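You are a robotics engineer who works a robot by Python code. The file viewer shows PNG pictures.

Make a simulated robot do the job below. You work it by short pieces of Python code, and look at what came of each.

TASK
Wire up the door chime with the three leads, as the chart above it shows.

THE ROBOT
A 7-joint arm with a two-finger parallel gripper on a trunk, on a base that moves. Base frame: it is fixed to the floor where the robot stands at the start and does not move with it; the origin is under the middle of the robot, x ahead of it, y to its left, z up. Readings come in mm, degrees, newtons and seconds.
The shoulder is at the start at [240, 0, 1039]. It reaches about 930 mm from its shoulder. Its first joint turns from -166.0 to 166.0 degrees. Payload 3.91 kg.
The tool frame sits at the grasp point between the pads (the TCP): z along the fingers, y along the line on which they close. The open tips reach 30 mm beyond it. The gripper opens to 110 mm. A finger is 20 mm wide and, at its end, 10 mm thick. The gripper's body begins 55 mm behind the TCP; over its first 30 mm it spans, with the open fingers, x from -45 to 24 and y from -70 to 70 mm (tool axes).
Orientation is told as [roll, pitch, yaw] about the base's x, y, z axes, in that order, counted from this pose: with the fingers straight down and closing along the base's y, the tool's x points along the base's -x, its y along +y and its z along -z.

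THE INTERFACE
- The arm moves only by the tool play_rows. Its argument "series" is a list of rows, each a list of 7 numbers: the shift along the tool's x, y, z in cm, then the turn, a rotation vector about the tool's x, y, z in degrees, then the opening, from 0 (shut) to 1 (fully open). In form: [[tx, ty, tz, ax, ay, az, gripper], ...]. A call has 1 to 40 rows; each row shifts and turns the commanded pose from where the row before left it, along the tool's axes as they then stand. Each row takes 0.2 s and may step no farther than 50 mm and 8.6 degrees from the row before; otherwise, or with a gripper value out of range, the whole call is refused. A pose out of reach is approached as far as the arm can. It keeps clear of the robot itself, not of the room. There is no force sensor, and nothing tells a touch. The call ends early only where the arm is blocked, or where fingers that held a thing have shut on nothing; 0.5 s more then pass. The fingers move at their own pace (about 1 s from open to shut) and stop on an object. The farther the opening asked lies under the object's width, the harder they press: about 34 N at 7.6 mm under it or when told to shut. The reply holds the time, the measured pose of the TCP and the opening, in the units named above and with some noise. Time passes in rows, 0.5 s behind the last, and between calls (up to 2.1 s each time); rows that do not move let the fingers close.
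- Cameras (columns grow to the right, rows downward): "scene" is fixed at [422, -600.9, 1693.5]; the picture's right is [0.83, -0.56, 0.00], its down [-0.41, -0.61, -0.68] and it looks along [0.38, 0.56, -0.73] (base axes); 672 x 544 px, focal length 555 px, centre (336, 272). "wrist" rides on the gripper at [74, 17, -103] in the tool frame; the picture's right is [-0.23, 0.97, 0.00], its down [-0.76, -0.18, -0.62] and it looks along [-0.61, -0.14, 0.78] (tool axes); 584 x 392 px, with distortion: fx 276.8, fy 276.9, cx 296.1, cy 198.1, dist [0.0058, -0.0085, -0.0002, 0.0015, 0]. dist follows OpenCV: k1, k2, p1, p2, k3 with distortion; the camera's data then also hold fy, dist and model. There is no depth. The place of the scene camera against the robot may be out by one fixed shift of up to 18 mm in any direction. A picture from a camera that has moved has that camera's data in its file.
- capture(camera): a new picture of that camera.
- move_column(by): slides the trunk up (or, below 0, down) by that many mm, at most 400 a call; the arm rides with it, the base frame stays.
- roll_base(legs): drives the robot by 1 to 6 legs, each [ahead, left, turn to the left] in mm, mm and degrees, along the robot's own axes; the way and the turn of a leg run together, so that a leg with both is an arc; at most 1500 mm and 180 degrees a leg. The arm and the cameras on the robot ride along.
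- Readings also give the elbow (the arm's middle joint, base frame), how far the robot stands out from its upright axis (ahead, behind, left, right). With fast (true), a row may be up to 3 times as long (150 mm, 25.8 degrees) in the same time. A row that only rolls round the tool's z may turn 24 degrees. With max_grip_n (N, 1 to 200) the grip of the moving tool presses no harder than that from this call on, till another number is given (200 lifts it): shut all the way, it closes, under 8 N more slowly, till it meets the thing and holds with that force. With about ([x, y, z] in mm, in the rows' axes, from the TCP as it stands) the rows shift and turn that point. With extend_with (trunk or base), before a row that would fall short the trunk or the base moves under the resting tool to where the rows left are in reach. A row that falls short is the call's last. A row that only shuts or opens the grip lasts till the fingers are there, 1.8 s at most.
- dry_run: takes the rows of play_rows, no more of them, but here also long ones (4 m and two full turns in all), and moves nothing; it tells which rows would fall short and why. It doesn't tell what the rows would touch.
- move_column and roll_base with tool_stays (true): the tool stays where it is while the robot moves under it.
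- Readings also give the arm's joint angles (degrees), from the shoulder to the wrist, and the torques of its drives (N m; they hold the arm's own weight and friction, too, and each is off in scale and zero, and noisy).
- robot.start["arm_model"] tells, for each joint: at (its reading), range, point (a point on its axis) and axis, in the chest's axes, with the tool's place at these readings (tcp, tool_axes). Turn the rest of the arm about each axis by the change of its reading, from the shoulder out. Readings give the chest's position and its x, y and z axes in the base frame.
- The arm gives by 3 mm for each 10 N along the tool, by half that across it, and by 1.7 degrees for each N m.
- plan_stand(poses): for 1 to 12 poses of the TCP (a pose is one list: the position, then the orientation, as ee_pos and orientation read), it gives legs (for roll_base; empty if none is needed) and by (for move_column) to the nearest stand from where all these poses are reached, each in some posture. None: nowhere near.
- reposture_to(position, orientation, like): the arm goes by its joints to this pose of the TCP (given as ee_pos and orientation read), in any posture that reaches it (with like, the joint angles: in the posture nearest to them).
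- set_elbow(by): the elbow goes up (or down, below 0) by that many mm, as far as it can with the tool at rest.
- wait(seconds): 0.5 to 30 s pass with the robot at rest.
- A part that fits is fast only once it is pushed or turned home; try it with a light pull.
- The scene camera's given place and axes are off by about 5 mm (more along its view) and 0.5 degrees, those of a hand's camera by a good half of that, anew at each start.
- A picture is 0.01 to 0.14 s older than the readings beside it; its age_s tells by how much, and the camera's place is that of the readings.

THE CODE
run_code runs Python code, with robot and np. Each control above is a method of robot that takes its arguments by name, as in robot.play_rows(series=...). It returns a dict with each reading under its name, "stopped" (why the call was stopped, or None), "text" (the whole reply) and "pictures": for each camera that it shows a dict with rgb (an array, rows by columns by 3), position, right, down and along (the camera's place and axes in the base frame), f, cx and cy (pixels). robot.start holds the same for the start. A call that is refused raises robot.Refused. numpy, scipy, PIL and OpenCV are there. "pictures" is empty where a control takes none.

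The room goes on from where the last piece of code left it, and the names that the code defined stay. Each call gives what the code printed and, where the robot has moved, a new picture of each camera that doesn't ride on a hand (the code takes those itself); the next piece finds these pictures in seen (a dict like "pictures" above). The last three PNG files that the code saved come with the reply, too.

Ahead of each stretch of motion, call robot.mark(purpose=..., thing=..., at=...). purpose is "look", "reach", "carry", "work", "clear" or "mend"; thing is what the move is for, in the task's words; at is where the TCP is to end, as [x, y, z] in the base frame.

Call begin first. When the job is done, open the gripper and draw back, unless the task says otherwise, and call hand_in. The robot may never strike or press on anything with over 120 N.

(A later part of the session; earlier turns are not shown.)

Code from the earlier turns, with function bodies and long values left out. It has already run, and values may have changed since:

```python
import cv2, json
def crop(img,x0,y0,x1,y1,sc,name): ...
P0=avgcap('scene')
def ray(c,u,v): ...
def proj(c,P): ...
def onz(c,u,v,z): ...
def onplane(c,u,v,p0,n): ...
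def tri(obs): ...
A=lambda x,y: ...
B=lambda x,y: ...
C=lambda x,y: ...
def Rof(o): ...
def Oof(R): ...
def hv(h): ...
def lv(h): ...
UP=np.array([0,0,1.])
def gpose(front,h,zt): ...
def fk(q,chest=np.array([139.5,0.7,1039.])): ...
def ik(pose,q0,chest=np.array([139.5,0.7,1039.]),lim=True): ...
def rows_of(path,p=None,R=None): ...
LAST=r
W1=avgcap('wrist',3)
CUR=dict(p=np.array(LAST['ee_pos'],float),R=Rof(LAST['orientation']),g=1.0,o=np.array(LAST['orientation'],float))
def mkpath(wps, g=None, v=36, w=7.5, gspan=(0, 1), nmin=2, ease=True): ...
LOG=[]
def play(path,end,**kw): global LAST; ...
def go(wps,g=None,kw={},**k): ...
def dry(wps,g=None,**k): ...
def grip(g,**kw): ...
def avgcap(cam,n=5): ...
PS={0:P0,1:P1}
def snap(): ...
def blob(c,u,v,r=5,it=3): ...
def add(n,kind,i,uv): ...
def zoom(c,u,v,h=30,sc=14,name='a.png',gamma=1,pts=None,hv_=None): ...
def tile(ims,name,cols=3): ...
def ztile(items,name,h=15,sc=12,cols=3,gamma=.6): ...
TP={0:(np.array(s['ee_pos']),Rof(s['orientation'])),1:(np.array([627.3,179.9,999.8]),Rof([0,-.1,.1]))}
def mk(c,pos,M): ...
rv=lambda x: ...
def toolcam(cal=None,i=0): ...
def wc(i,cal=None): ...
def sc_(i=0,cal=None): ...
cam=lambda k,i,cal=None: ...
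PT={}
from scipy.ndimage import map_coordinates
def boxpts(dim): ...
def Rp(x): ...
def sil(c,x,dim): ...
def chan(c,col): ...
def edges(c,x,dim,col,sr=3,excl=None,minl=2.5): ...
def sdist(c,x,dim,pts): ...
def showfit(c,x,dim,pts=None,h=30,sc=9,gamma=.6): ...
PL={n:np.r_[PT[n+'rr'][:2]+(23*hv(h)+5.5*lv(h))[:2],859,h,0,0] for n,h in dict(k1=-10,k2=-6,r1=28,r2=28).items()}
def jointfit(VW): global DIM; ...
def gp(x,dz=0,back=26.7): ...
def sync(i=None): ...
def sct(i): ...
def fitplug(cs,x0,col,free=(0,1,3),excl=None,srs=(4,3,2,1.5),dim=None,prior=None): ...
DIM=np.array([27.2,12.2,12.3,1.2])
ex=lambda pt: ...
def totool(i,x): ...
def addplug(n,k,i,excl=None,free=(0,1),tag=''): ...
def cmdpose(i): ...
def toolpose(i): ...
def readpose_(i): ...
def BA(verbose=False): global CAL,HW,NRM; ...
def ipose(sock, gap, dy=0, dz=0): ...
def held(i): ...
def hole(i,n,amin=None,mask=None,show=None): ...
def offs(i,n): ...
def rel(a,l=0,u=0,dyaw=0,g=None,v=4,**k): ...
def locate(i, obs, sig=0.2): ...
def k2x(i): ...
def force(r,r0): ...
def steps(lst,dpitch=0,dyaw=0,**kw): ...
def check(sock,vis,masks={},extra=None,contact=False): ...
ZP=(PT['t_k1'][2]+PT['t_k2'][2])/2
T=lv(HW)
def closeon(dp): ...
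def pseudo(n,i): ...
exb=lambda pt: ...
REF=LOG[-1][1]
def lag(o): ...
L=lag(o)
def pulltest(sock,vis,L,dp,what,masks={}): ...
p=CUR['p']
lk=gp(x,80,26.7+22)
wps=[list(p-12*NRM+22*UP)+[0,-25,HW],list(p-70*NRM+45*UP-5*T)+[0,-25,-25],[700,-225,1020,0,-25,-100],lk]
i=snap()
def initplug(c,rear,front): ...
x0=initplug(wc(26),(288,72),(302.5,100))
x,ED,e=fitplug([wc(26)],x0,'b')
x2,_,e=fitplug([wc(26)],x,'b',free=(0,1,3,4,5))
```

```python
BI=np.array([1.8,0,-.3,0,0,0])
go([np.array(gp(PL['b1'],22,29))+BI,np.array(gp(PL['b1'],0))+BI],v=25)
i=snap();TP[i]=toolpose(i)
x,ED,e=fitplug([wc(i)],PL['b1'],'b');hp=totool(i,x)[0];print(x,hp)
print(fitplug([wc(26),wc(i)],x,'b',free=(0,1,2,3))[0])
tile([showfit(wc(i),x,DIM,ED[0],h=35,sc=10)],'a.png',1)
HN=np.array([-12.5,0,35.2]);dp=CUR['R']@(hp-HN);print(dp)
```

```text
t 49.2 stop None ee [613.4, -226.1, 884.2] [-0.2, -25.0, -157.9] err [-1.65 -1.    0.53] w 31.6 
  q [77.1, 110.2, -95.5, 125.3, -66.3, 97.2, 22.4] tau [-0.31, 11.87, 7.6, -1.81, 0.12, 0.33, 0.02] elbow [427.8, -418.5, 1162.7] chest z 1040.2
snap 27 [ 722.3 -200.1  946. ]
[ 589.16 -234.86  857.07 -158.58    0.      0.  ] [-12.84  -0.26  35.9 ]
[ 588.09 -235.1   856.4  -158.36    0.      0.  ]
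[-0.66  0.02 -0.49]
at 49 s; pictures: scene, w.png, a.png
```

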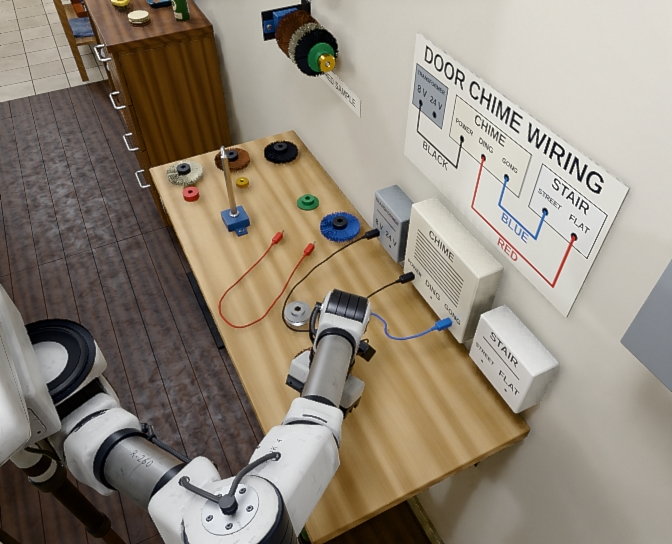

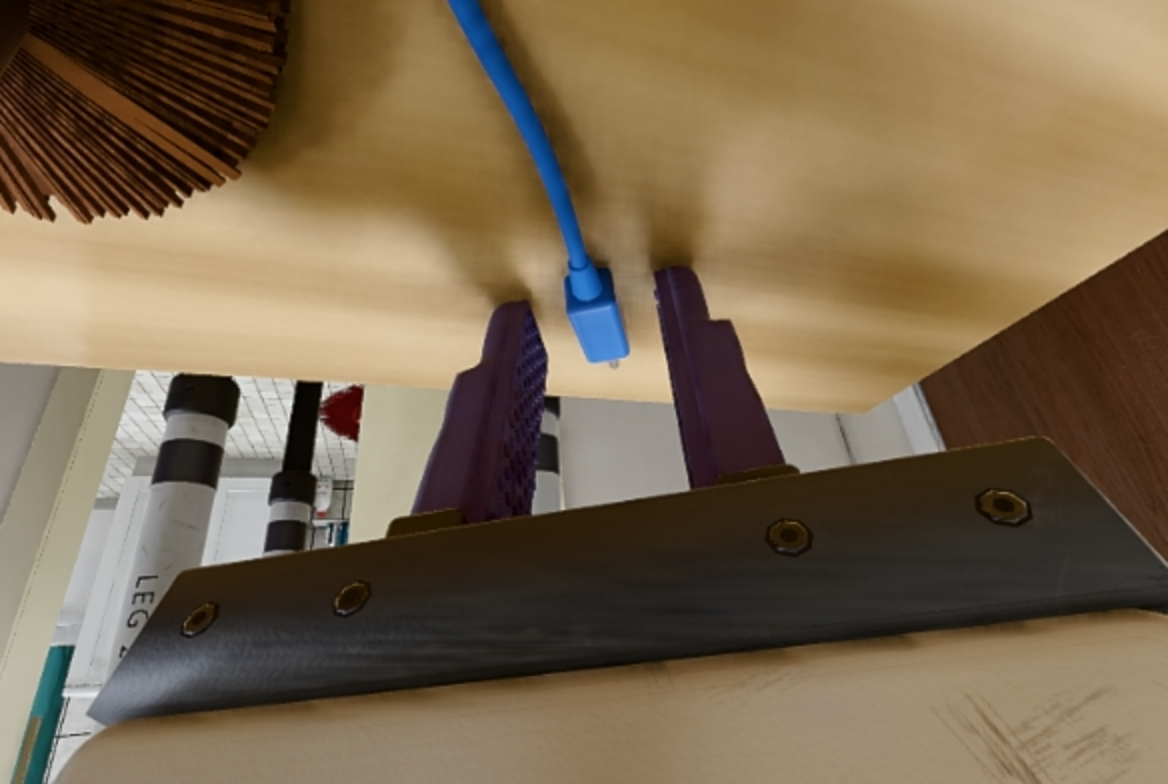

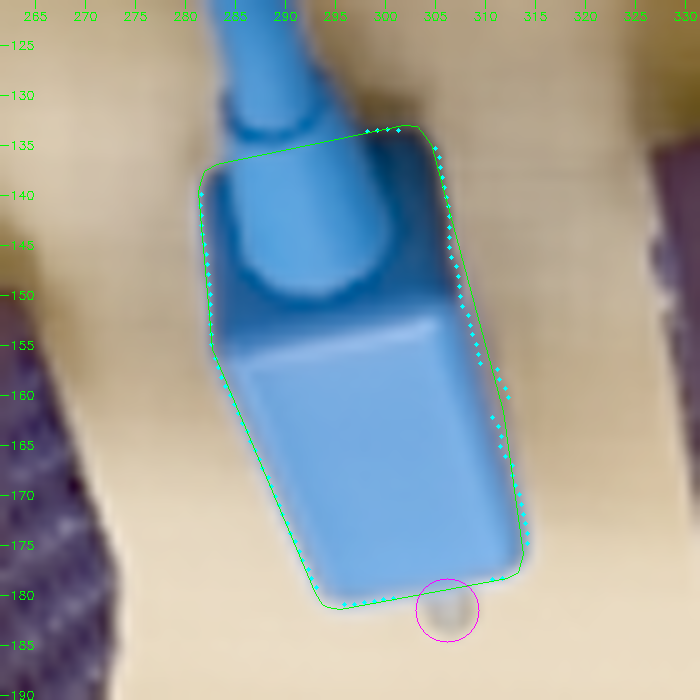

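```python
grip(0.0)
j=snap();TP[j]=TP[27]
x0=x.copy();x0[3]=Oof(TP[j][1])[2]
x,ED,e=fitplug([wc(j)],x0,'b',free=(0,1),excl=exb,srs=(2.5,2,1.5));H_p,H_R=totool(j,x);print(x,e,H_p)
assert 11<LAST['grip_width']<13 and np.linalg.norm(H_p-HN)<2
H_p[1]=-.05
tgt=np.array(ipose('street',14+3.5))+[.5,.3,-.6,0,0,0];p=CUR['p']
wps=[[p[0]+8,p[1]-12,p[2]+55,0,-25,-148],[670,-300,1005,0,-25,-90],[775,-320,1000,0,-25,-32],list(tgt[:3]-18*NRM-1*T+4*UP)+[0,-25,-10.5],tgt]
robot.mark(purpose='carry',thing='blue lead plug to the STREET socket',at=[float(v) for v in ipose('street',0)[:3]])
go(wps,w=8,v=32)
i,o,ob=check('street',('ding','flat'))
crop(PS[i]['rgb'],270,280,550,540,4,'b.png')
```

```text
t 49.9 stop None ee [613.3, -226.0, 884.1] [-0.2, -25.0, -157.9] err [-1.75 -0.9   0.43] w 12.1 
  q [77.1, 110.2, -95.5, 125.3, -66.3, 97.2, 22.4] tau [-0.13, 11.71, 7.9, -2.37, 0.17, 0.47, 0.03] elbow [426.2, -415.5, 1162.8] chest z 1040.2
snap 28 [ 722.3 -200.1  945.9]
[ 589.08 -235.59  857.07 -157.89    0.      0.  ] 0.19394440166380963 [-13.16   0.38  36.05]
t 54.8 stop None ee [833.8, -312.8, 976.6] [0.2, -24.9, -7.5] err [-1.74 -2.33 -0.03] w 12.1 
  q [78.1, 96.3, -76.7, 104.6, -94.7, 80.6, -144.6] tau [0.21, 14.94, 9.84, -0.97, -0.43, -0.44, 0.01] elbow [419.8, -437.0, 1087.5] chest z 1040.5
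snap 29 [ 727.7 -282.  1038.4]
ding 29 [567.88 137.83] r 2.22 n 36 off -0.74 0.12
flat 29 [221.34 203.91] r 2.33 n 36 off -0.97 0.52
d [ 0.25  0.85 -0.44  0.08 -0.   -0.02] res [ 0.01  0.04  0.03 -0.07]
socket minus tip (ahead,left,up) [3.54 0.19 0.98] plug angles [-7.3   0.08  0.42] HW -7.598478057225267
at 55 s; pictures: scene, w.png, a.png, b.png
```

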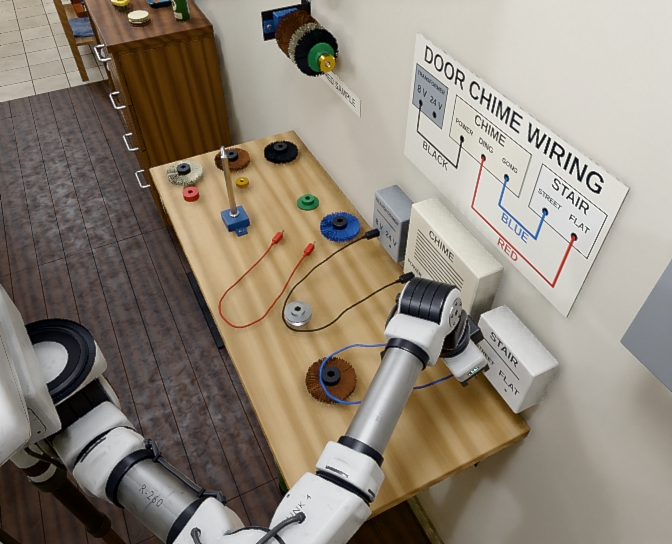

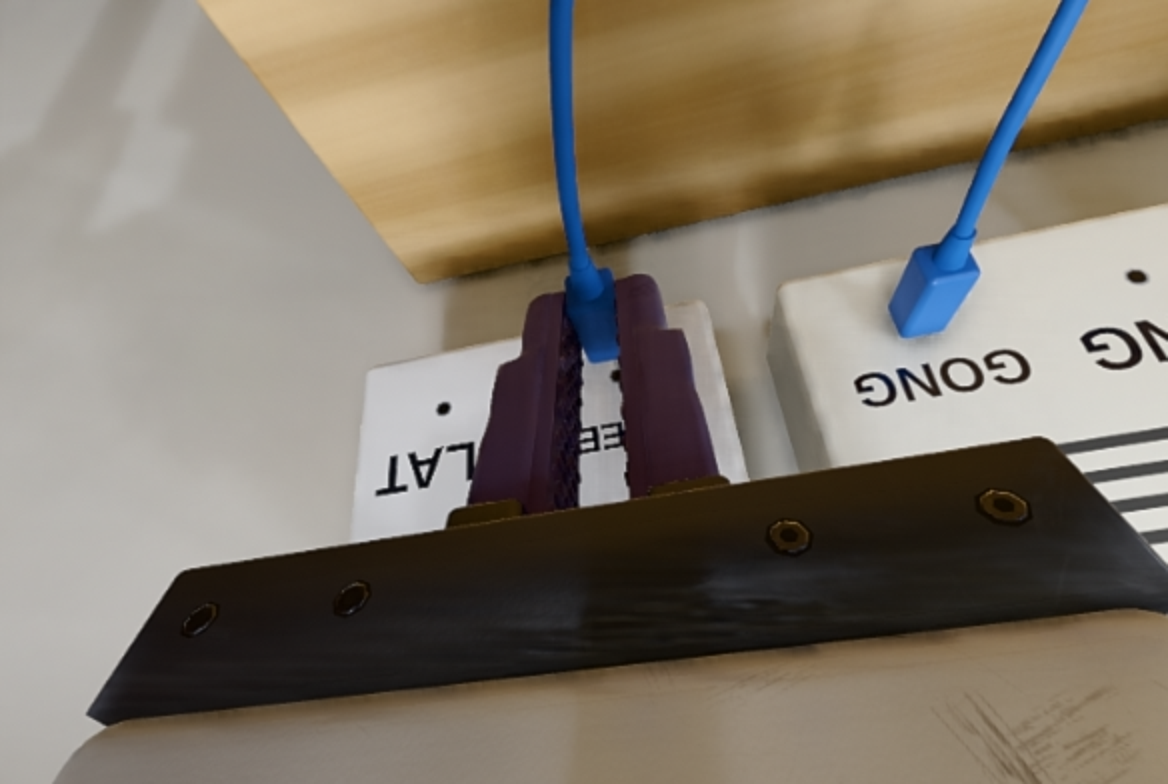

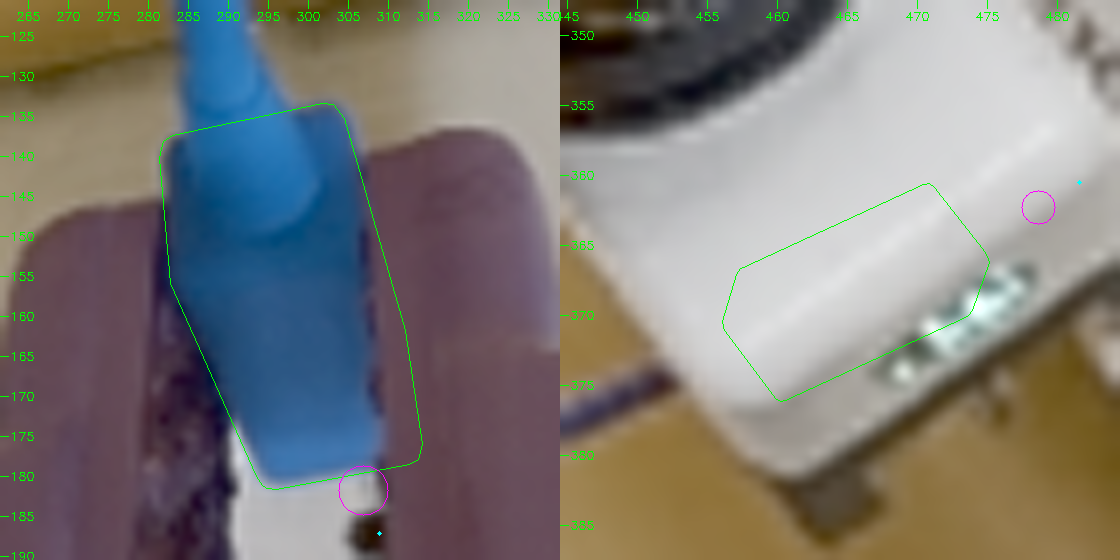

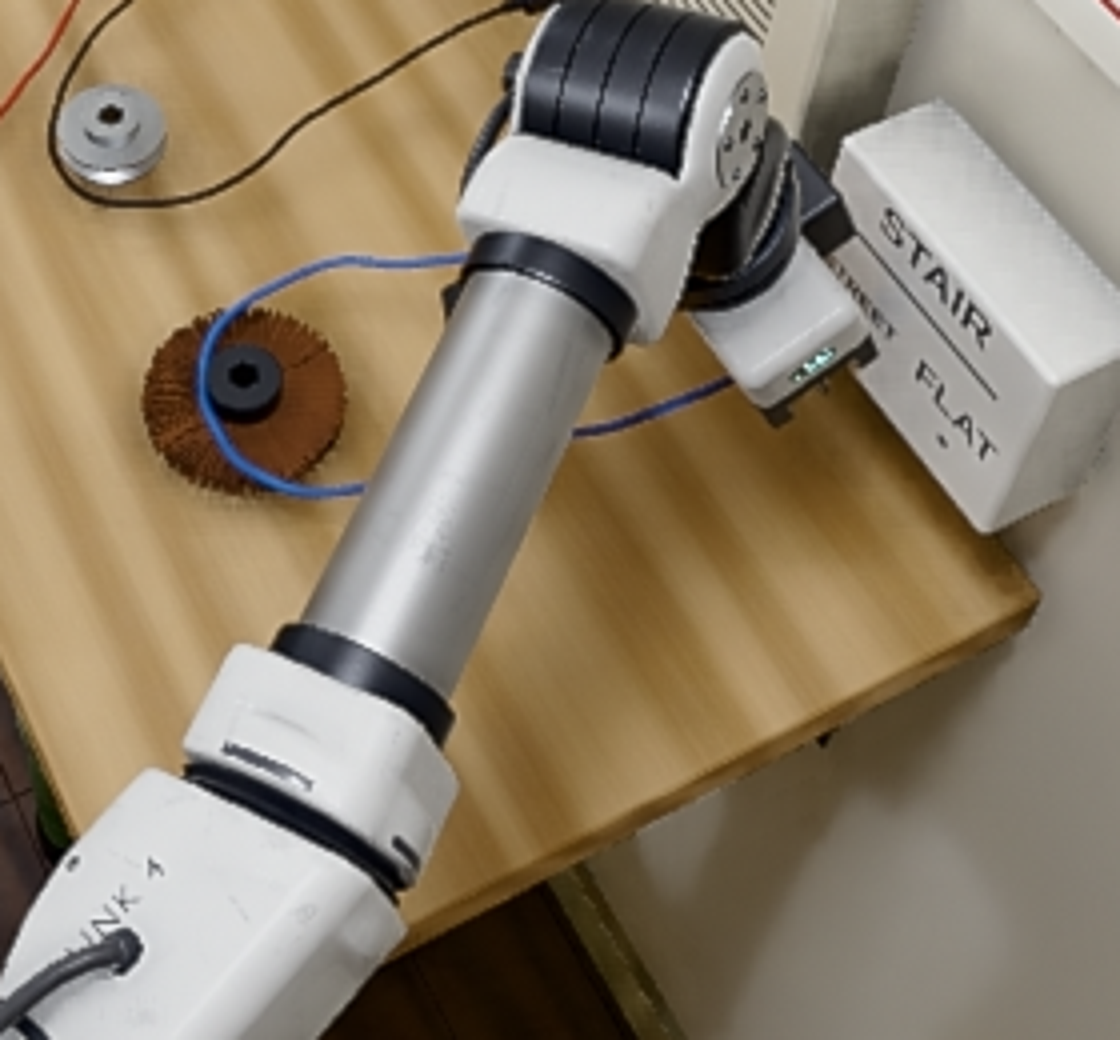

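```python
def topview(c,cx,cy,z,half=60,sc=5):
    xs,ys=np.meshgrid(np.arange(-half,half,1/sc),np.arange(half,-half,-1/sc))
    uv=proj(c,np.c_[xs.ravel()+cx,ys.ravel()+cy,np.full(xs.size,z)]).astype(np.float32)
    return cv2.remap(c['rgb'],uv[:,0].reshape(xs.shape),uv[:,1].reshape(xs.shape),cv2.INTER_CUBIC)
def polar(c,cx,cy,z,rs):
    a=np.radians(np.arange(360));P=np.array([[cx+r*np.cos(t),cy+r*np.sin(t),z] for r in rs for t in a]);uv=proj(c,P)
    return map_coordinates(c['rgb'].astype(float).mean(2),[uv[:,1],uv[:,0]],order=3).reshape(len(rs),360).mean(0)
from scipy.ndimage import gaussian_filter1d
zb=PT['brown'][2];BR0=onz(sc_(0),*blob(P0,315.1,362.5,r=5),zb)
def brush(i,u,v):
    b=onz(sc_(i),*blob(PS[i],u,v,r=5),zb);print('brush',b,'shift',b-BR0,np.linalg.norm(b-BR0))
    hp=lambda x:x-gaussian_filter1d(x,10,mode='wrap')
    a0=hp(polar(sc_(0),*BR0[:2],zb-12,np.arange(26,40,1.)));a1=hp(polar(sc_(i),*b[:2],zb-12,np.arange(26,40,1.)))
    cc=np.array([np.corrcoef(np.roll(a0,k),a1)[0,1] for k in range(-180,180)]);k=np.argsort(-cc)[:6];print('turn',k-180,cc[k])
    ims=[topview(sc_(0),*BR0[:2],zb),topview(sc_(i),*b[:2],zb)];tile([(255*(m/255.)**.6).astype(np.uint8) for m in ims],'c.png',2);return b
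print(BR0);brush(22,315.1,362.5);b=brush(29,330,373.5)
hole(29,'street',mask=lambda q:q[0]<308.2 and q[1]>185.3)
```

```text
[ 680.54 -127.91  876.45]
brush [ 680.4  -127.71  876.45] shift [-0.14  0.19  0.  ] 0.2368898284477293
turn [  0   1  -1   2  -2 -30] [0.95 0.84 0.83 0.53 0.52 0.33]
brush [ 690.46 -161.37  876.45] shift [  9.93 -33.47   0.  ] 34.90990492796353
turn [49 48 50  0  1 -1] [0.44 0.38 0.37 0.33 0.3  0.28]
street 29 [308.45 187.37] r 2.27 n 12 off -0.29 0.08
at 55 s; pictures: c.png
```

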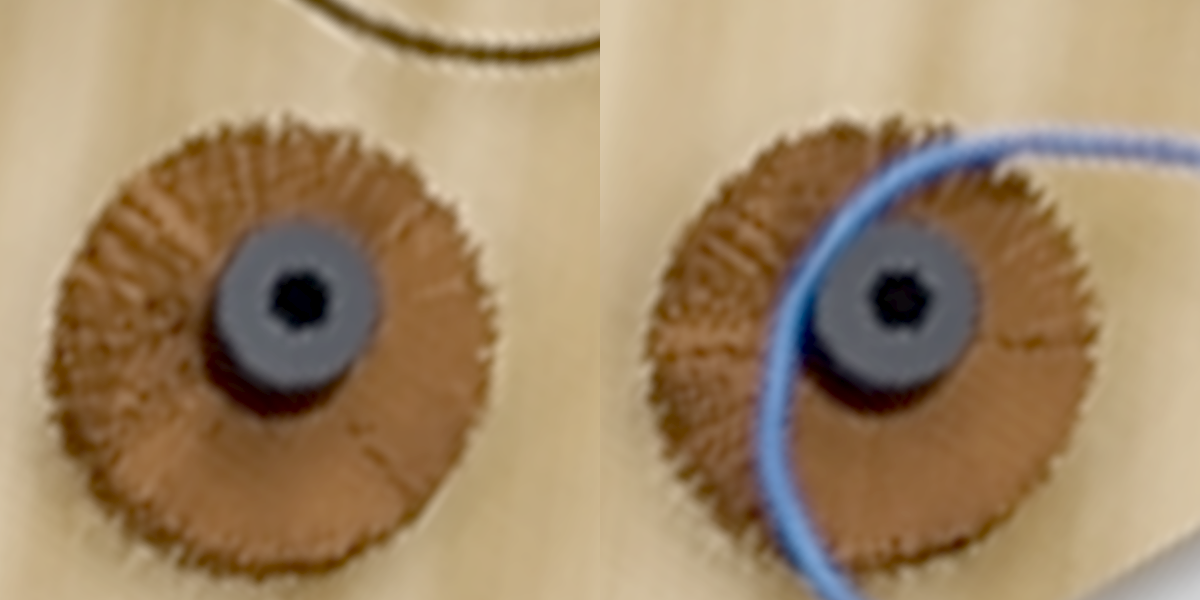

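```python
for n in ob: add(n,'w',29,ob[n])
tgt=np.r_[CUR['p']+.6*UP,CUR['o']];oo=list(CUR['o'])
wps=[[808,-280,1035]+oo,[785,-248,1140]+oo,[792,-330,1145]+oo,[808,-335,1050]+oo,list(tgt[:3]-10*NRM-2*T+12*UP)+oo,tgt]
dry(wps,v=32)
robot.mark(purpose='mend',thing='blue lead: lift its loop off the brush hub',at=[float(v) for v in tgt[:3]])
go(wps,v=32)
i,o,ob=check('street',('ding','flat'))
crop(PS[i]['rgb'],270,280,550,540,4,'b.png')
```

```text
16 every row is in reach
t 58.4 stop None ee [834.9, -311.8, 977.3] [0.1, -25.0, -7.5] err [-0.64 -1.33  0.07] w 12.1 
  q [77.7, 95.3, -75.9, 104.5, -95.5, 81.8, -144.5] tau [0.04, 14.51, 9.42, -0.82, -0.25, -0.41, -0.01] elbow [422.5, -435.9, 1082.1] chest z 1040.1
snap 30 [ 728.7 -278.4 1039.1]
ding 30 [566.74 136.51] r 2.25 n 36 off -0.28 0.15
flat 30 [220.03 202.63] r 2.28 n 36 off -0.62 0.32
d [ 0.28  0.45 -0.38  0.03 -0.   -0.01] res [-0.    0.02  0.03 -0.04]
socket minus tip (ahead,left,up) [ 3.01 -0.57  0.19] plug angles [-7.39  0.03  0.33] HW -7.598478057225267
at 58 s; pictures: scene, w.png, a.png, b.png
```

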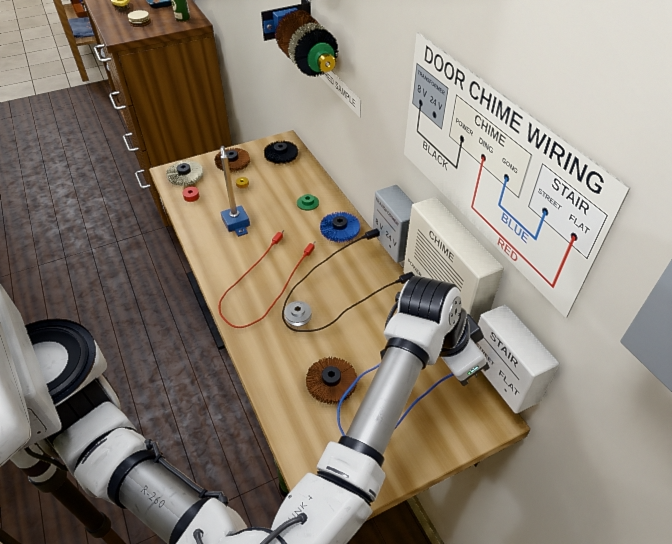

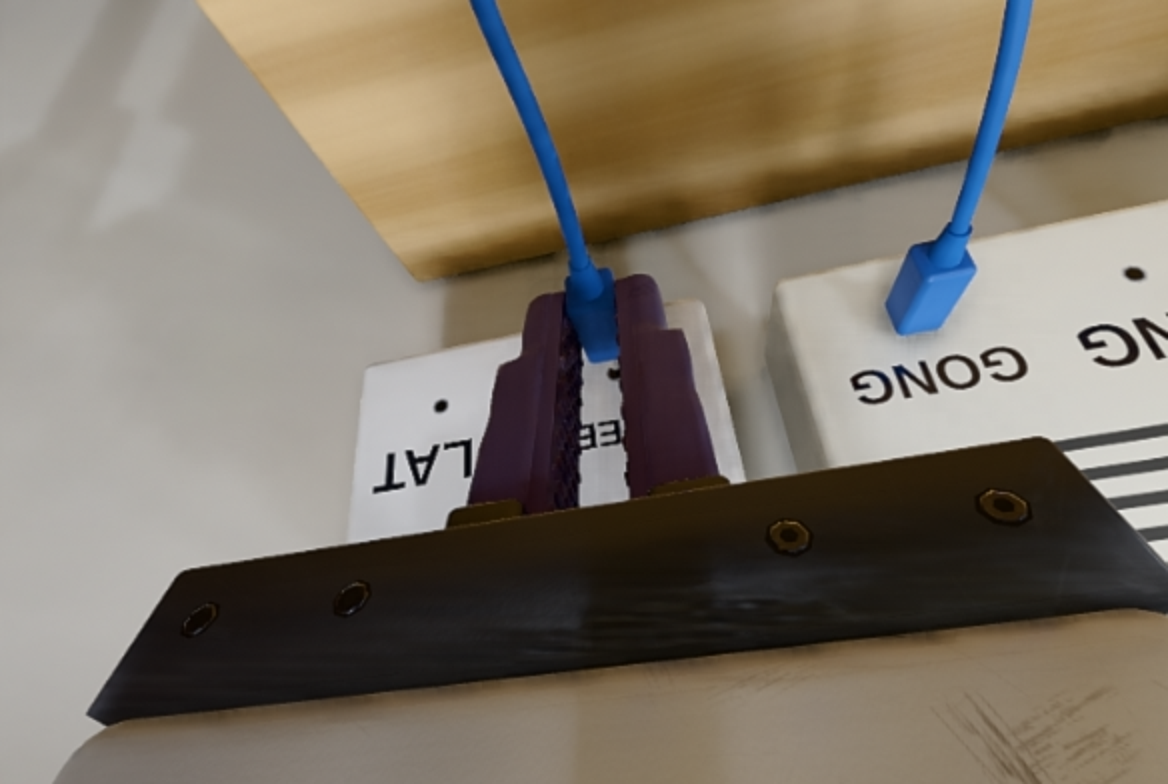

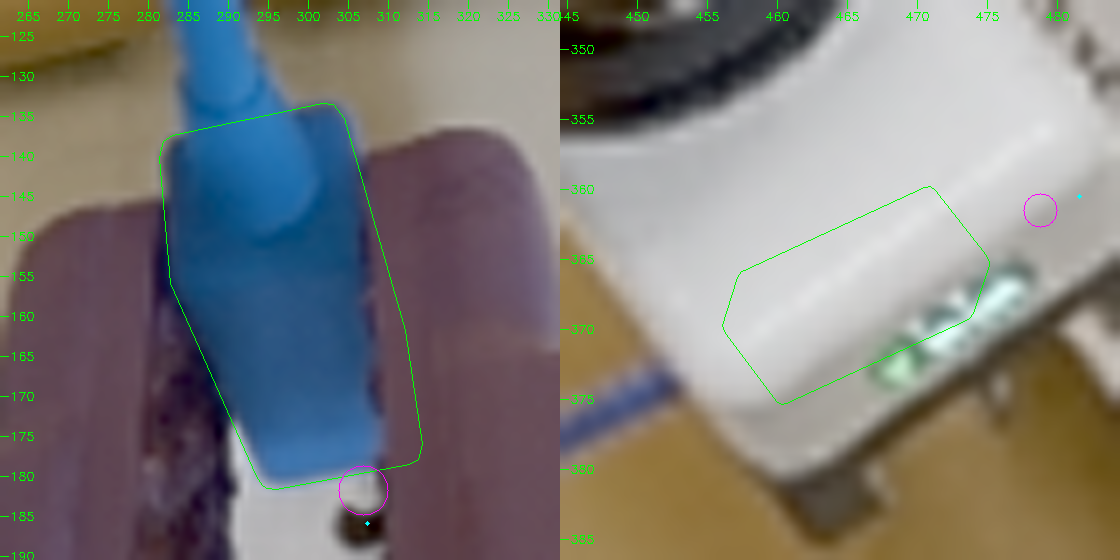

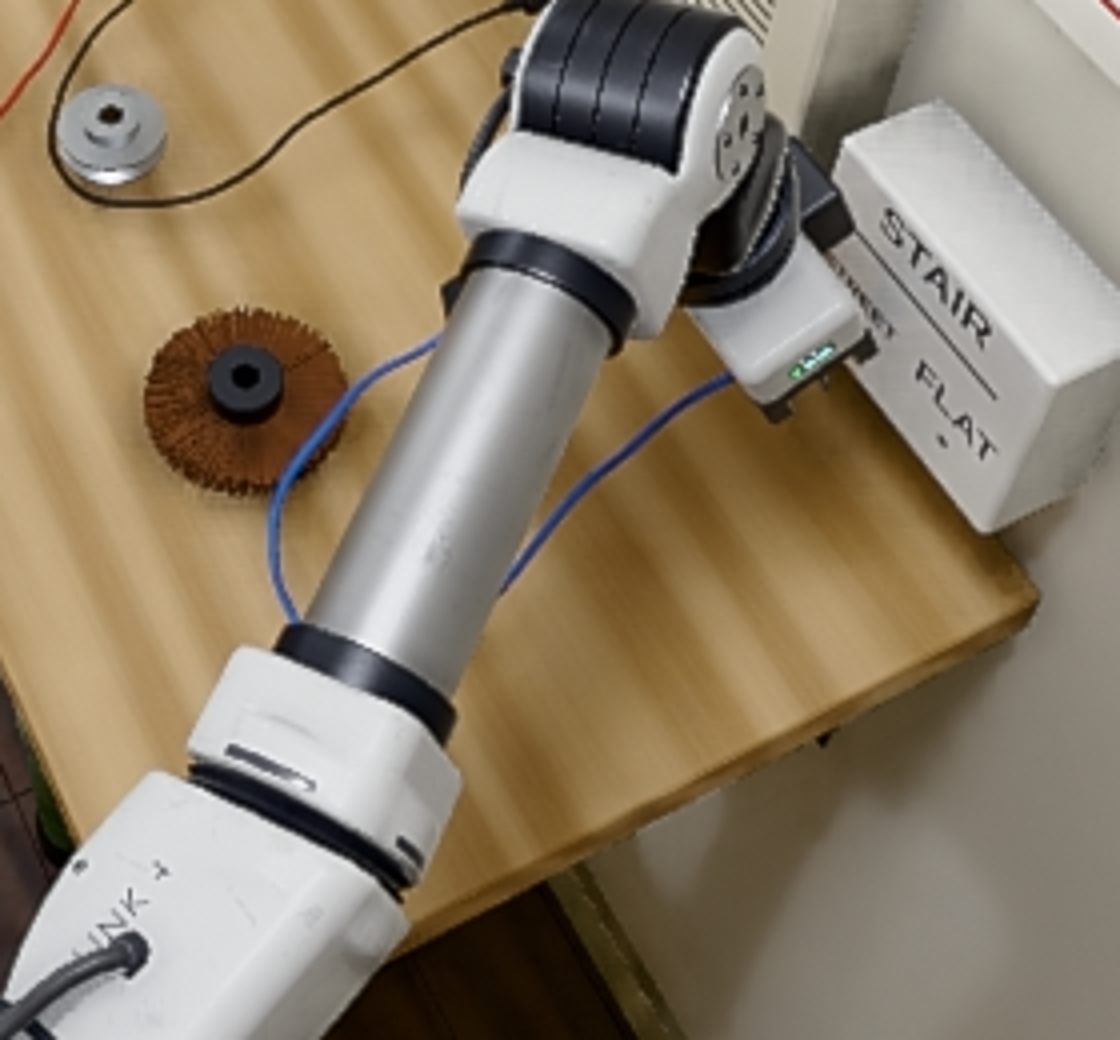

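```python
for n in ob: add(n,'w',30,ob[n])
REF=LOG[-1][1];G0=((CUR['p']+CUR['R']@H_p)@NRM,o[0])
def lag(o): 
    l=((CUR['p']+CUR['R']@H_p)@NRM-G0[0])-(G0[1]-o[0]);print('lag',round(l,2));return l
robot.mark(purpose='work',thing='push blue lead plug into the STREET socket',at=[float(v) for v in ipose('street',0)[:3]])
steps([(1.2,-.7,.25),(1.2,0,0),(1.3,0,0),(1.7,0,0),(2.2,0,0)])
F=force(LAST,REF)
i,o,ob=check('street',('ding','flat'),contact=True);L=lag(o)
if o[0]<-2.2 and F[0]<6:
    d=14+o[0]+7-L
    steps([(d*k,0,0) for k in(.12,.18,.2,.2,.18,.12)],dpitch=-.6)
    force(LAST,REF)
    i,o,ob=check('street',('flat',),contact=True);L=lag(o)
```

```text
t 59.7 stop None ee [842.5, -313.9, 977.7] [0.0, -24.9, -7.6] err [-0.48 -1.73  0.22] w 12.1 
  q [76.8, 95.5, -76.1, 103.0, -95.4, 81.7, -145.1] tau [-1.48, 14.56, 8.86, -1.69, -0.68, -0.9, 0.01] elbow [429.8, -433.8, 1083.4] chest z 1040.2
force by hand (ahead,left,up) [ 4.38  0.03 -2.08]
snap 31 [ 734.9 -280.6 1039.5]
ding 31 [573.35 128.21] r 2.22 n 36 off -2.67 0.16
flat 31 [217.28 197.38] r 2.25 n 36 off -1.0 0.56
d [-0.94  1.68  0.27  0.1  -0.01  0.01] res [ 0.05  0.03 -0.02 -0.05]
socket minus tip (ahead,left,up) [-2.55  0.08 -0.97] plug angles [-7.41  0.08  0.34] HW -7.598478057225267
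lag 2.04
t 61.2 stop None ee [849.8, -312.0, 978.6] [-0.1, -24.4, -7.7] err [-9.17  2.3   1.4 ] w 12.1 
  q [74.9, 95.9, -76.7, 100.4, -95.4, 82.0, -145.7] tau [-4.79, 14.96, 10.89, -3.76, -2.28, -3.88, 0.07] elbow [438.6, -429.9, 1082.3] chest z 1039.8
force by hand (ahead,left,up) [19.77  1.46 -1.45]
snap 32 [ 744.5 -281.4 1040.2]
flat 32 [209.81 189.85] r 2.3 n 36 off -1.23 -1.4
d [ 1.06  0.49  0.69 -0.01 -0.01  0.02] res [0.04 0.04]
socket minus tip (ahead,left,up) [-12.36  -0.18  -1.23] plug angles [-7.59  0.65  0.11] HW -7.598478057225267
lag 8.64
at 61 s; pictures: scene, w.png, a.png
```

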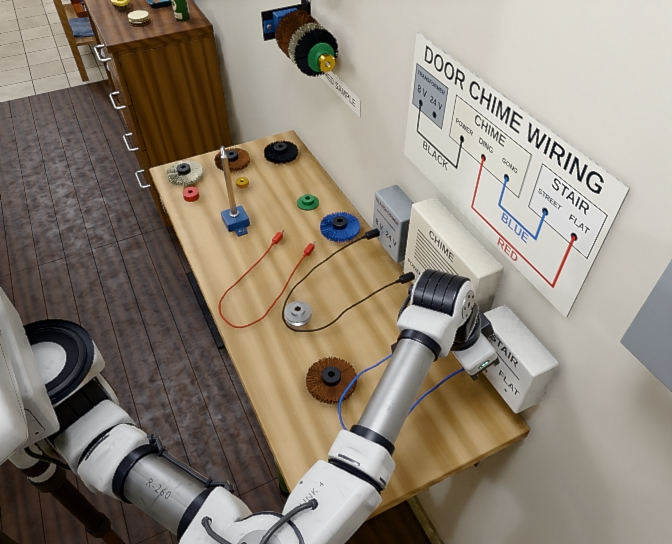

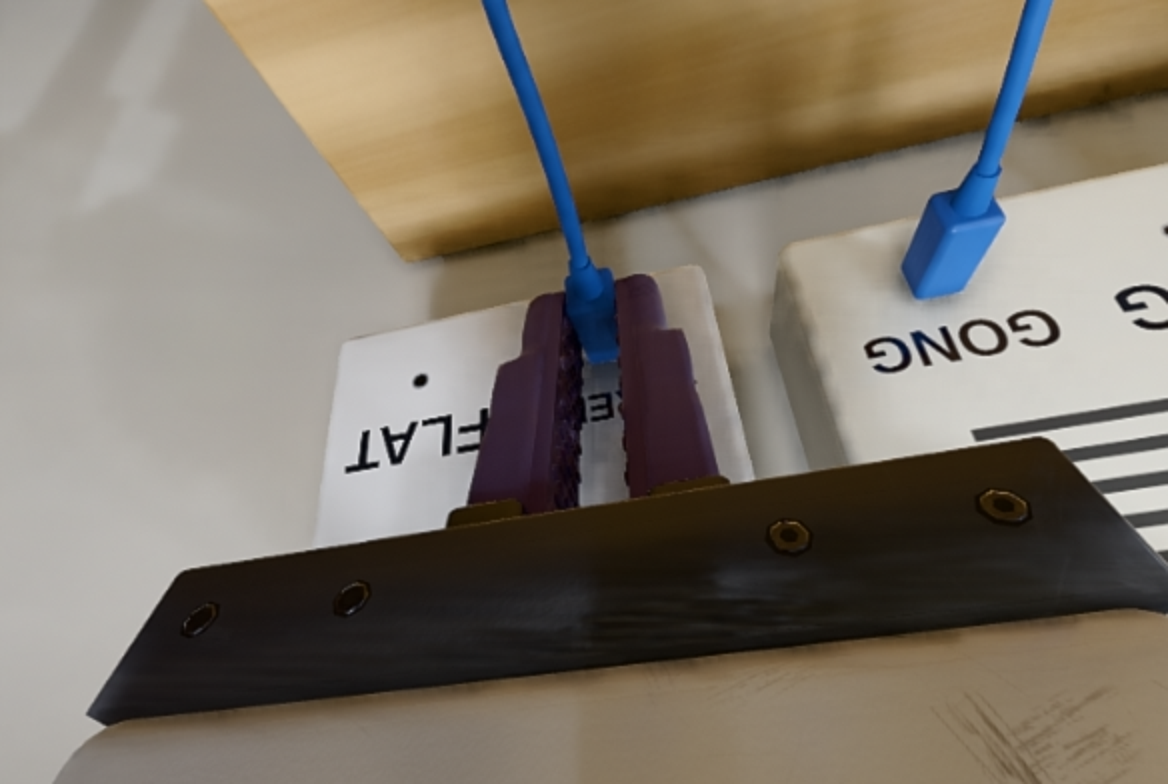

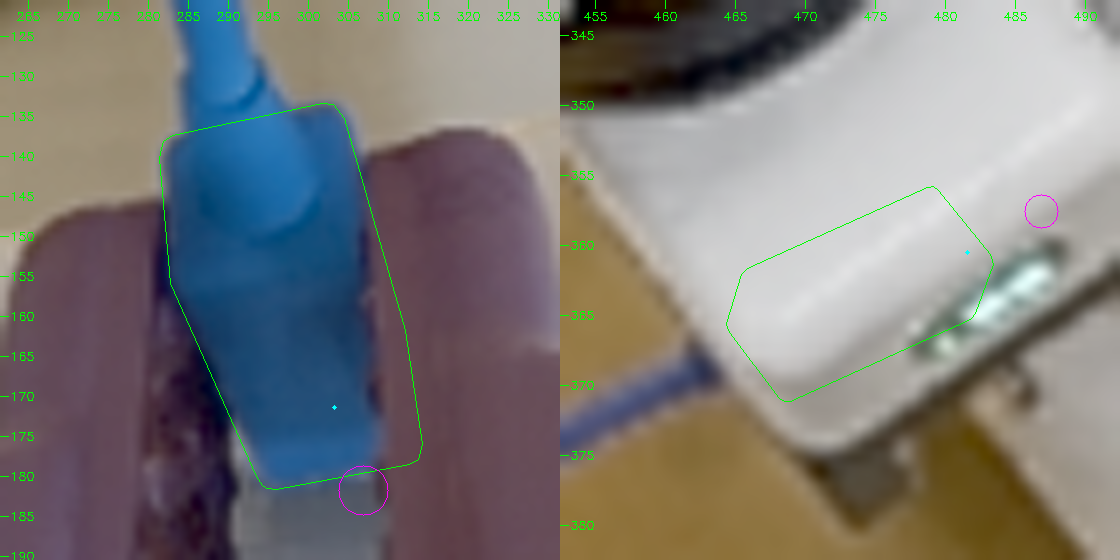

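```python
F,o=pulltest('street',('flat',),7.9,.6,'blue plug in STREET')
print('equiv gap',14+o[0]+o[2]/.65)
b=brush(max(PS),330.7,373.7)
rd=np.array([onz(wc(1),u/2,v/2,852.5) for u,v in [(690,432),(620,365),(560,292),(495,215),(440,175),(380,160),(325,173),(290,198),(282,235),(298,275),(335,322),(430,390),(520,442),(590,495)]]);print(rd,np.linalg.norm(np.diff(rd,axis=0),axis=1).sum())
PU0=onz(sc_(0),*blob(P0,297.2,308.4,r=4),875);print('pulley',PU0,onz(sc_(33),*blob(PS[33],297.2,308.4,r=4),875))
zoom(W1,40,200,h=55,sc=8,name='b.png',gamma=.6,pts=proj(wc(1),np.array([PT['brown']+16.5*hv(a)-dz*UP for a in range(0,360,20) for dz in(0,)]+[PT['brown']+16.5*hv(a)-12*UP for a in range(40,200,20)]+[PT['brown']+45*hv(a)-13*UP for a in range(0,360,20)])));
```

```text
t 61.9 stop None ee [850.4, -314.1, 977.9] [-0.1, -25.2, -7.7] err [ 0.07 -0.95  0.42] w 12.1 
  q [75.7, 95.8, -76.5, 101.5, -96.0, 81.2, -145.3] tau [-2.31, 14.58, 8.45, -0.24, 0.49, -0.23, 0.0] elbow [434.2, -433.2, 1084.7] chest z 1039.1
force by hand (ahead,left,up) [-1.14  2.4  -2.19]
snap 33 [ 744.  -282.2 1038.4]
flat 33 [209.75 189.92] r 2.29 n 36 off -2.08 -0.45
d [ 0.85  1.56  0.03  0.01 -0.01  0.02] res [0.05 0.  ]
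socket minus tip (ahead,left,up) [-13.16   0.25  -0.82] plug angles [-7.57 -0.24  0.06] HW -7.598478057225267
lag -1.16
equiv gap -0.4296825277761709
brush [ 690.64 -162.27  876.45] shift [ 10.1  -34.37   0.  ] 35.818684474662405
turn [49 50 48 51 19 20] [0.53 0.5  0.4  0.32 0.22 0.21]
[[784.98 202.3  852.5 ]
 [726.95 170.96 852.5 ]
 [676.6  150.61 852.5 ]
 [632.41 132.04 852.5 ]
 [610.28 114.63 852.5 ]
 [598.63  92.08 852.5 ]
 [598.11  66.37 852.5 ]
 [604.29  45.55 852.5 ]
 [618.77  32.39 852.5 ]
 [638.64  28.55 852.5 ]
 [666.76  32.7  852.5 ]
 [719.44  62.57 852.5 ]
 [769.58  99.97 852.5 ]
 [826.34 130.63 852.5 ]] 525.0069134290206
pulley [718.51  -3.83 875.  ] [718.51  -3.84 875.  ]
b.png origin 0 145 scale 8
at 62 s; pictures: scene, a.png, c.png, b.png
```

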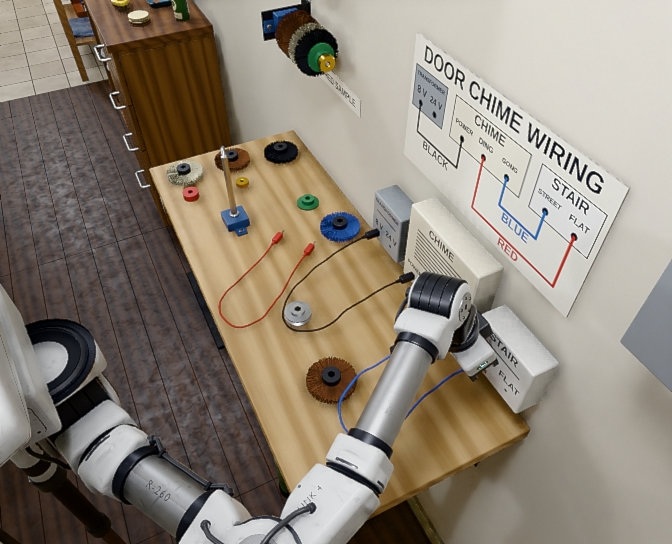

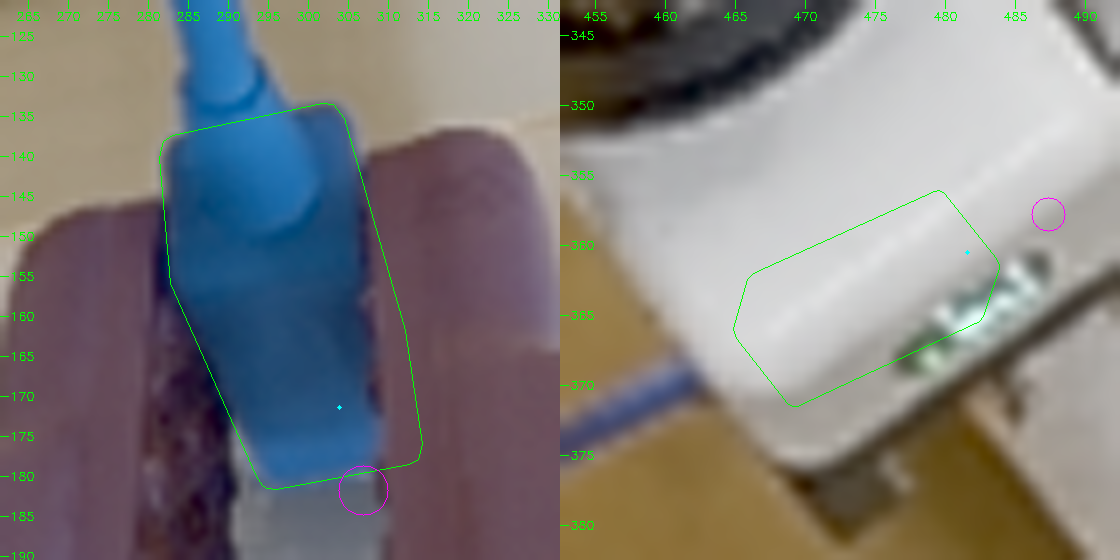

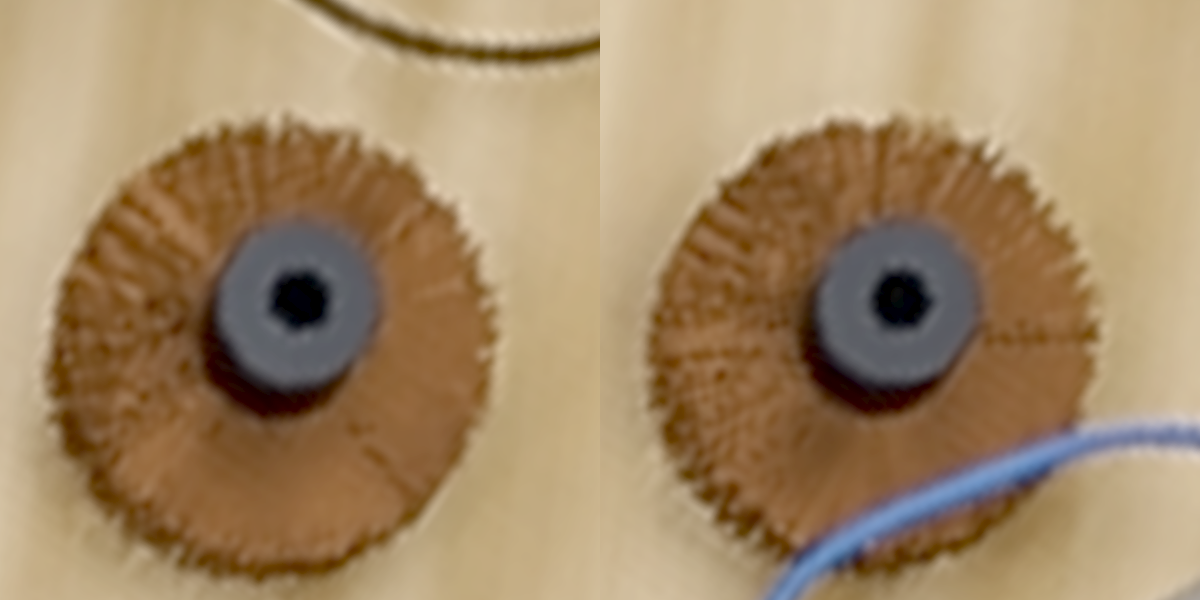

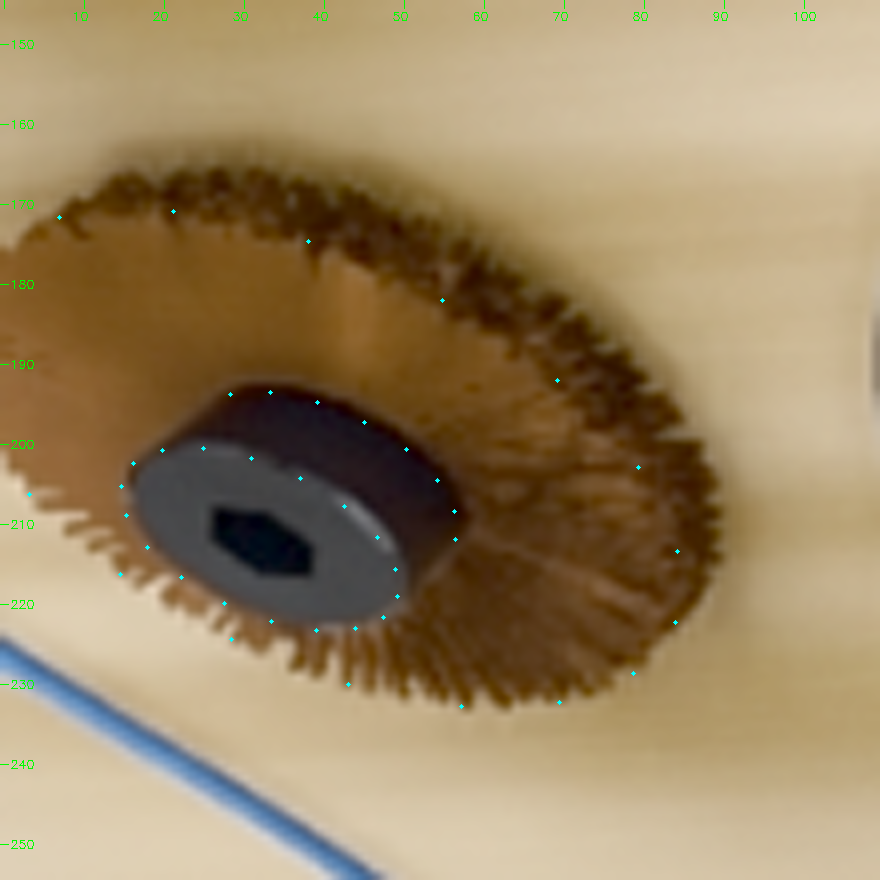

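```python
robot.mark(purpose='clear',thing='blue plug in STREET',at=[float(v) for v in CUR['p']-12*NRM+22*UP])
steps([(1,0,0),(0,0,0,.29)])
p=CUR['p'];gb=[b[0]+1,b[1]+.5,897.5,0,0,-20]
wps=[list(p-12*NRM+22*UP)+[0,-25,HW],[765,-245,1005,0,-12,-13],[gb[0]+3,gb[1]-3,940,0,0,-20],gb]
robot.mark(purpose='mend',thing='brush wheel dragged by the blue lead',at=[float(v) for v in gb[:3]])
go(wps,g=.42,gspan=(.25,.7),v=32)
i=snap()
print(proj(wc(i),b))
```

```text
t 62.8 stop None ee [849.3, -313.5, 977.4] [-0.1, -24.8, -7.3] err [-2.02 -0.22 -0.08] w 31.8 
  q [75.6, 95.7, -76.5, 101.3, -95.6, 81.4, -145.8] tau [-0.83, 15.11, 9.95, -1.84, -0.22, -0.31, -0.02] elbow [435.3, -434.4, 1082.7] chest z 1039.1
t 65.6 stop None ee [688.3, -162.9, 897.4] [0.0, 0.0, -20.1] err [-3.34 -1.13 -0.1 ] w 45.9 
  q [74.2, 97.6, -83.1, 126.7, -79.8, 91.0, -106.9] tau [0.01, 11.86, 8.52, -1.08, -0.07, -0.03, 0.04] elbow [446.6, -429.1, 1089.4] chest z 1039.1
snap 34 [ 625.4 -120.3 1000.1]
[299.59 167.7 ]
at 66 s; pictures: scene, w.png
```

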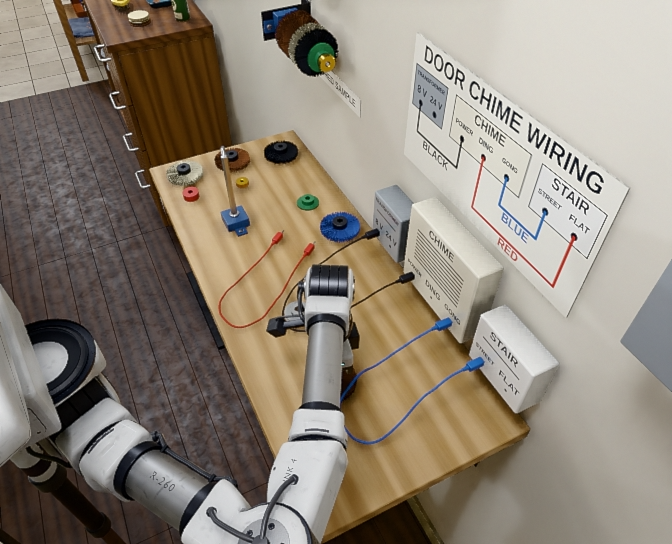

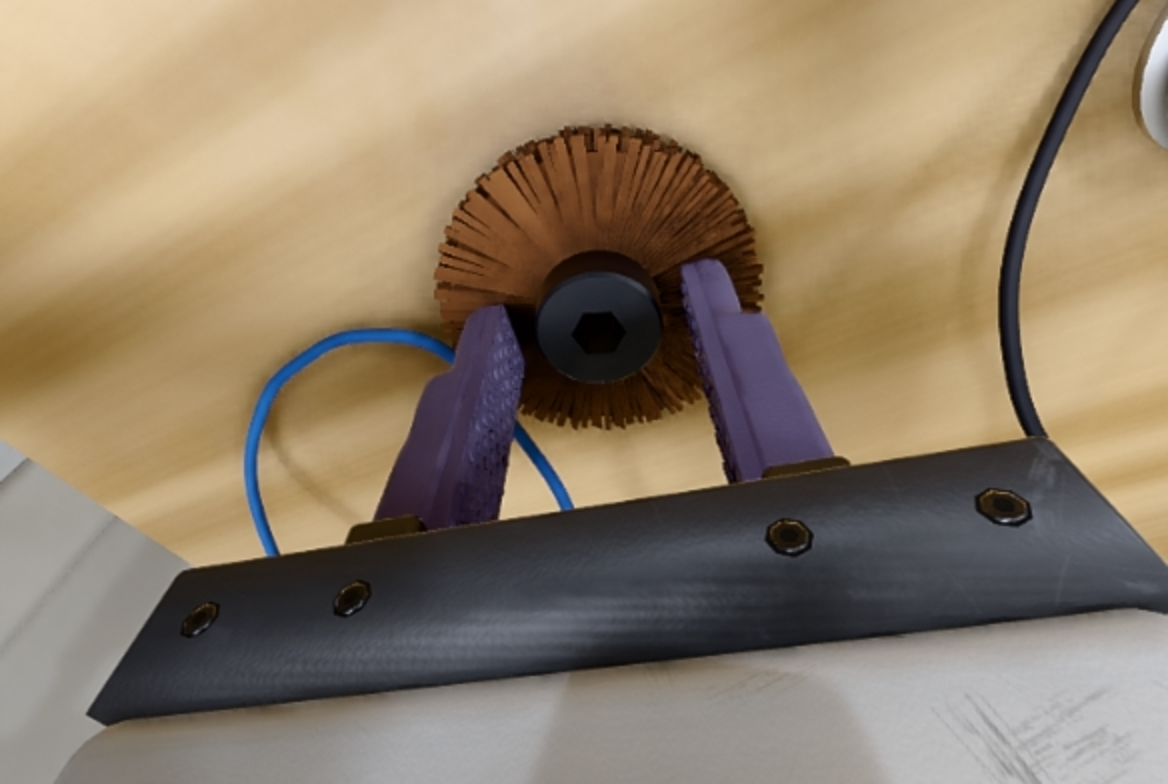

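```python
d=BR0-b;p=CUR['p'].copy()
robot.mark(purpose='mend',thing='brush wheel back to its place',at=[float(v) for v in p+d])
grip(.255)
assert 29<LAST['grip_width']<35
path,end=mkpath([list(p+.15*d+2.5*UP)+[0,0,-25],list(p+.85*d+2.5*UP)+[0,0,-62],list(p+d)+[0,0,-69.3]],w=8)
path.append((path[-1][0],path[-1][1],.42))
play(path,end)
i=snap()
ims=[]
for n in('r1','r2'):
    x0=PL[n].copy();x0[2]=ZP
    x,ED,e=fitplug([sc_(i),wc(1 if n=='r1' else 2)],x0,'r',srs=(2.5,2,1.5));PL[n]=x;print(n,x,e);ims.append(showfit(sc_(i),x,DIM,ED[0],h=18,sc=12))
tile(ims,'a.png',2)
```

```text
t 66.5 stop None ee [688.3, -162.9, 897.4] [0.0, 0.0, -20.1] err [-3.34 -1.13 -0.1 ] w 32.8 
  q [74.2, 97.6, -83.1, 126.7, -79.8, 91.0, -106.9] tau [-0.36, 12.05, 8.42, -1.55, 0.0, -0.07, 0.03] elbow [446.6, -429.1, 1089.4] chest z 1039.1
t 69.0 stop None ee [679.1, -128.7, 897.0] [0.2, 0.0, -69.0] err [-2.44 -1.29 -0.5 ] w 45.4 
  q [71.3, 102.2, -84.9, 129.4, -77.4, 86.0, -52.8] tau [-0.08, 10.92, 8.04, -2.2, -0.05, 0.03, -0.07] elbow [460.2, -416.7, 1118.9] chest z 1039.1
snap 35 [667.4 -53.7 999.1]
r1 [804.38 213.33 857.07  29.95   0.     0.  ] 0.1837184599918168
r2 [843.65 143.53 857.07  28.64   0.     0.  ] 0.3141430098938182
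at 69 s; pictures: scene, w.png, a.png
```

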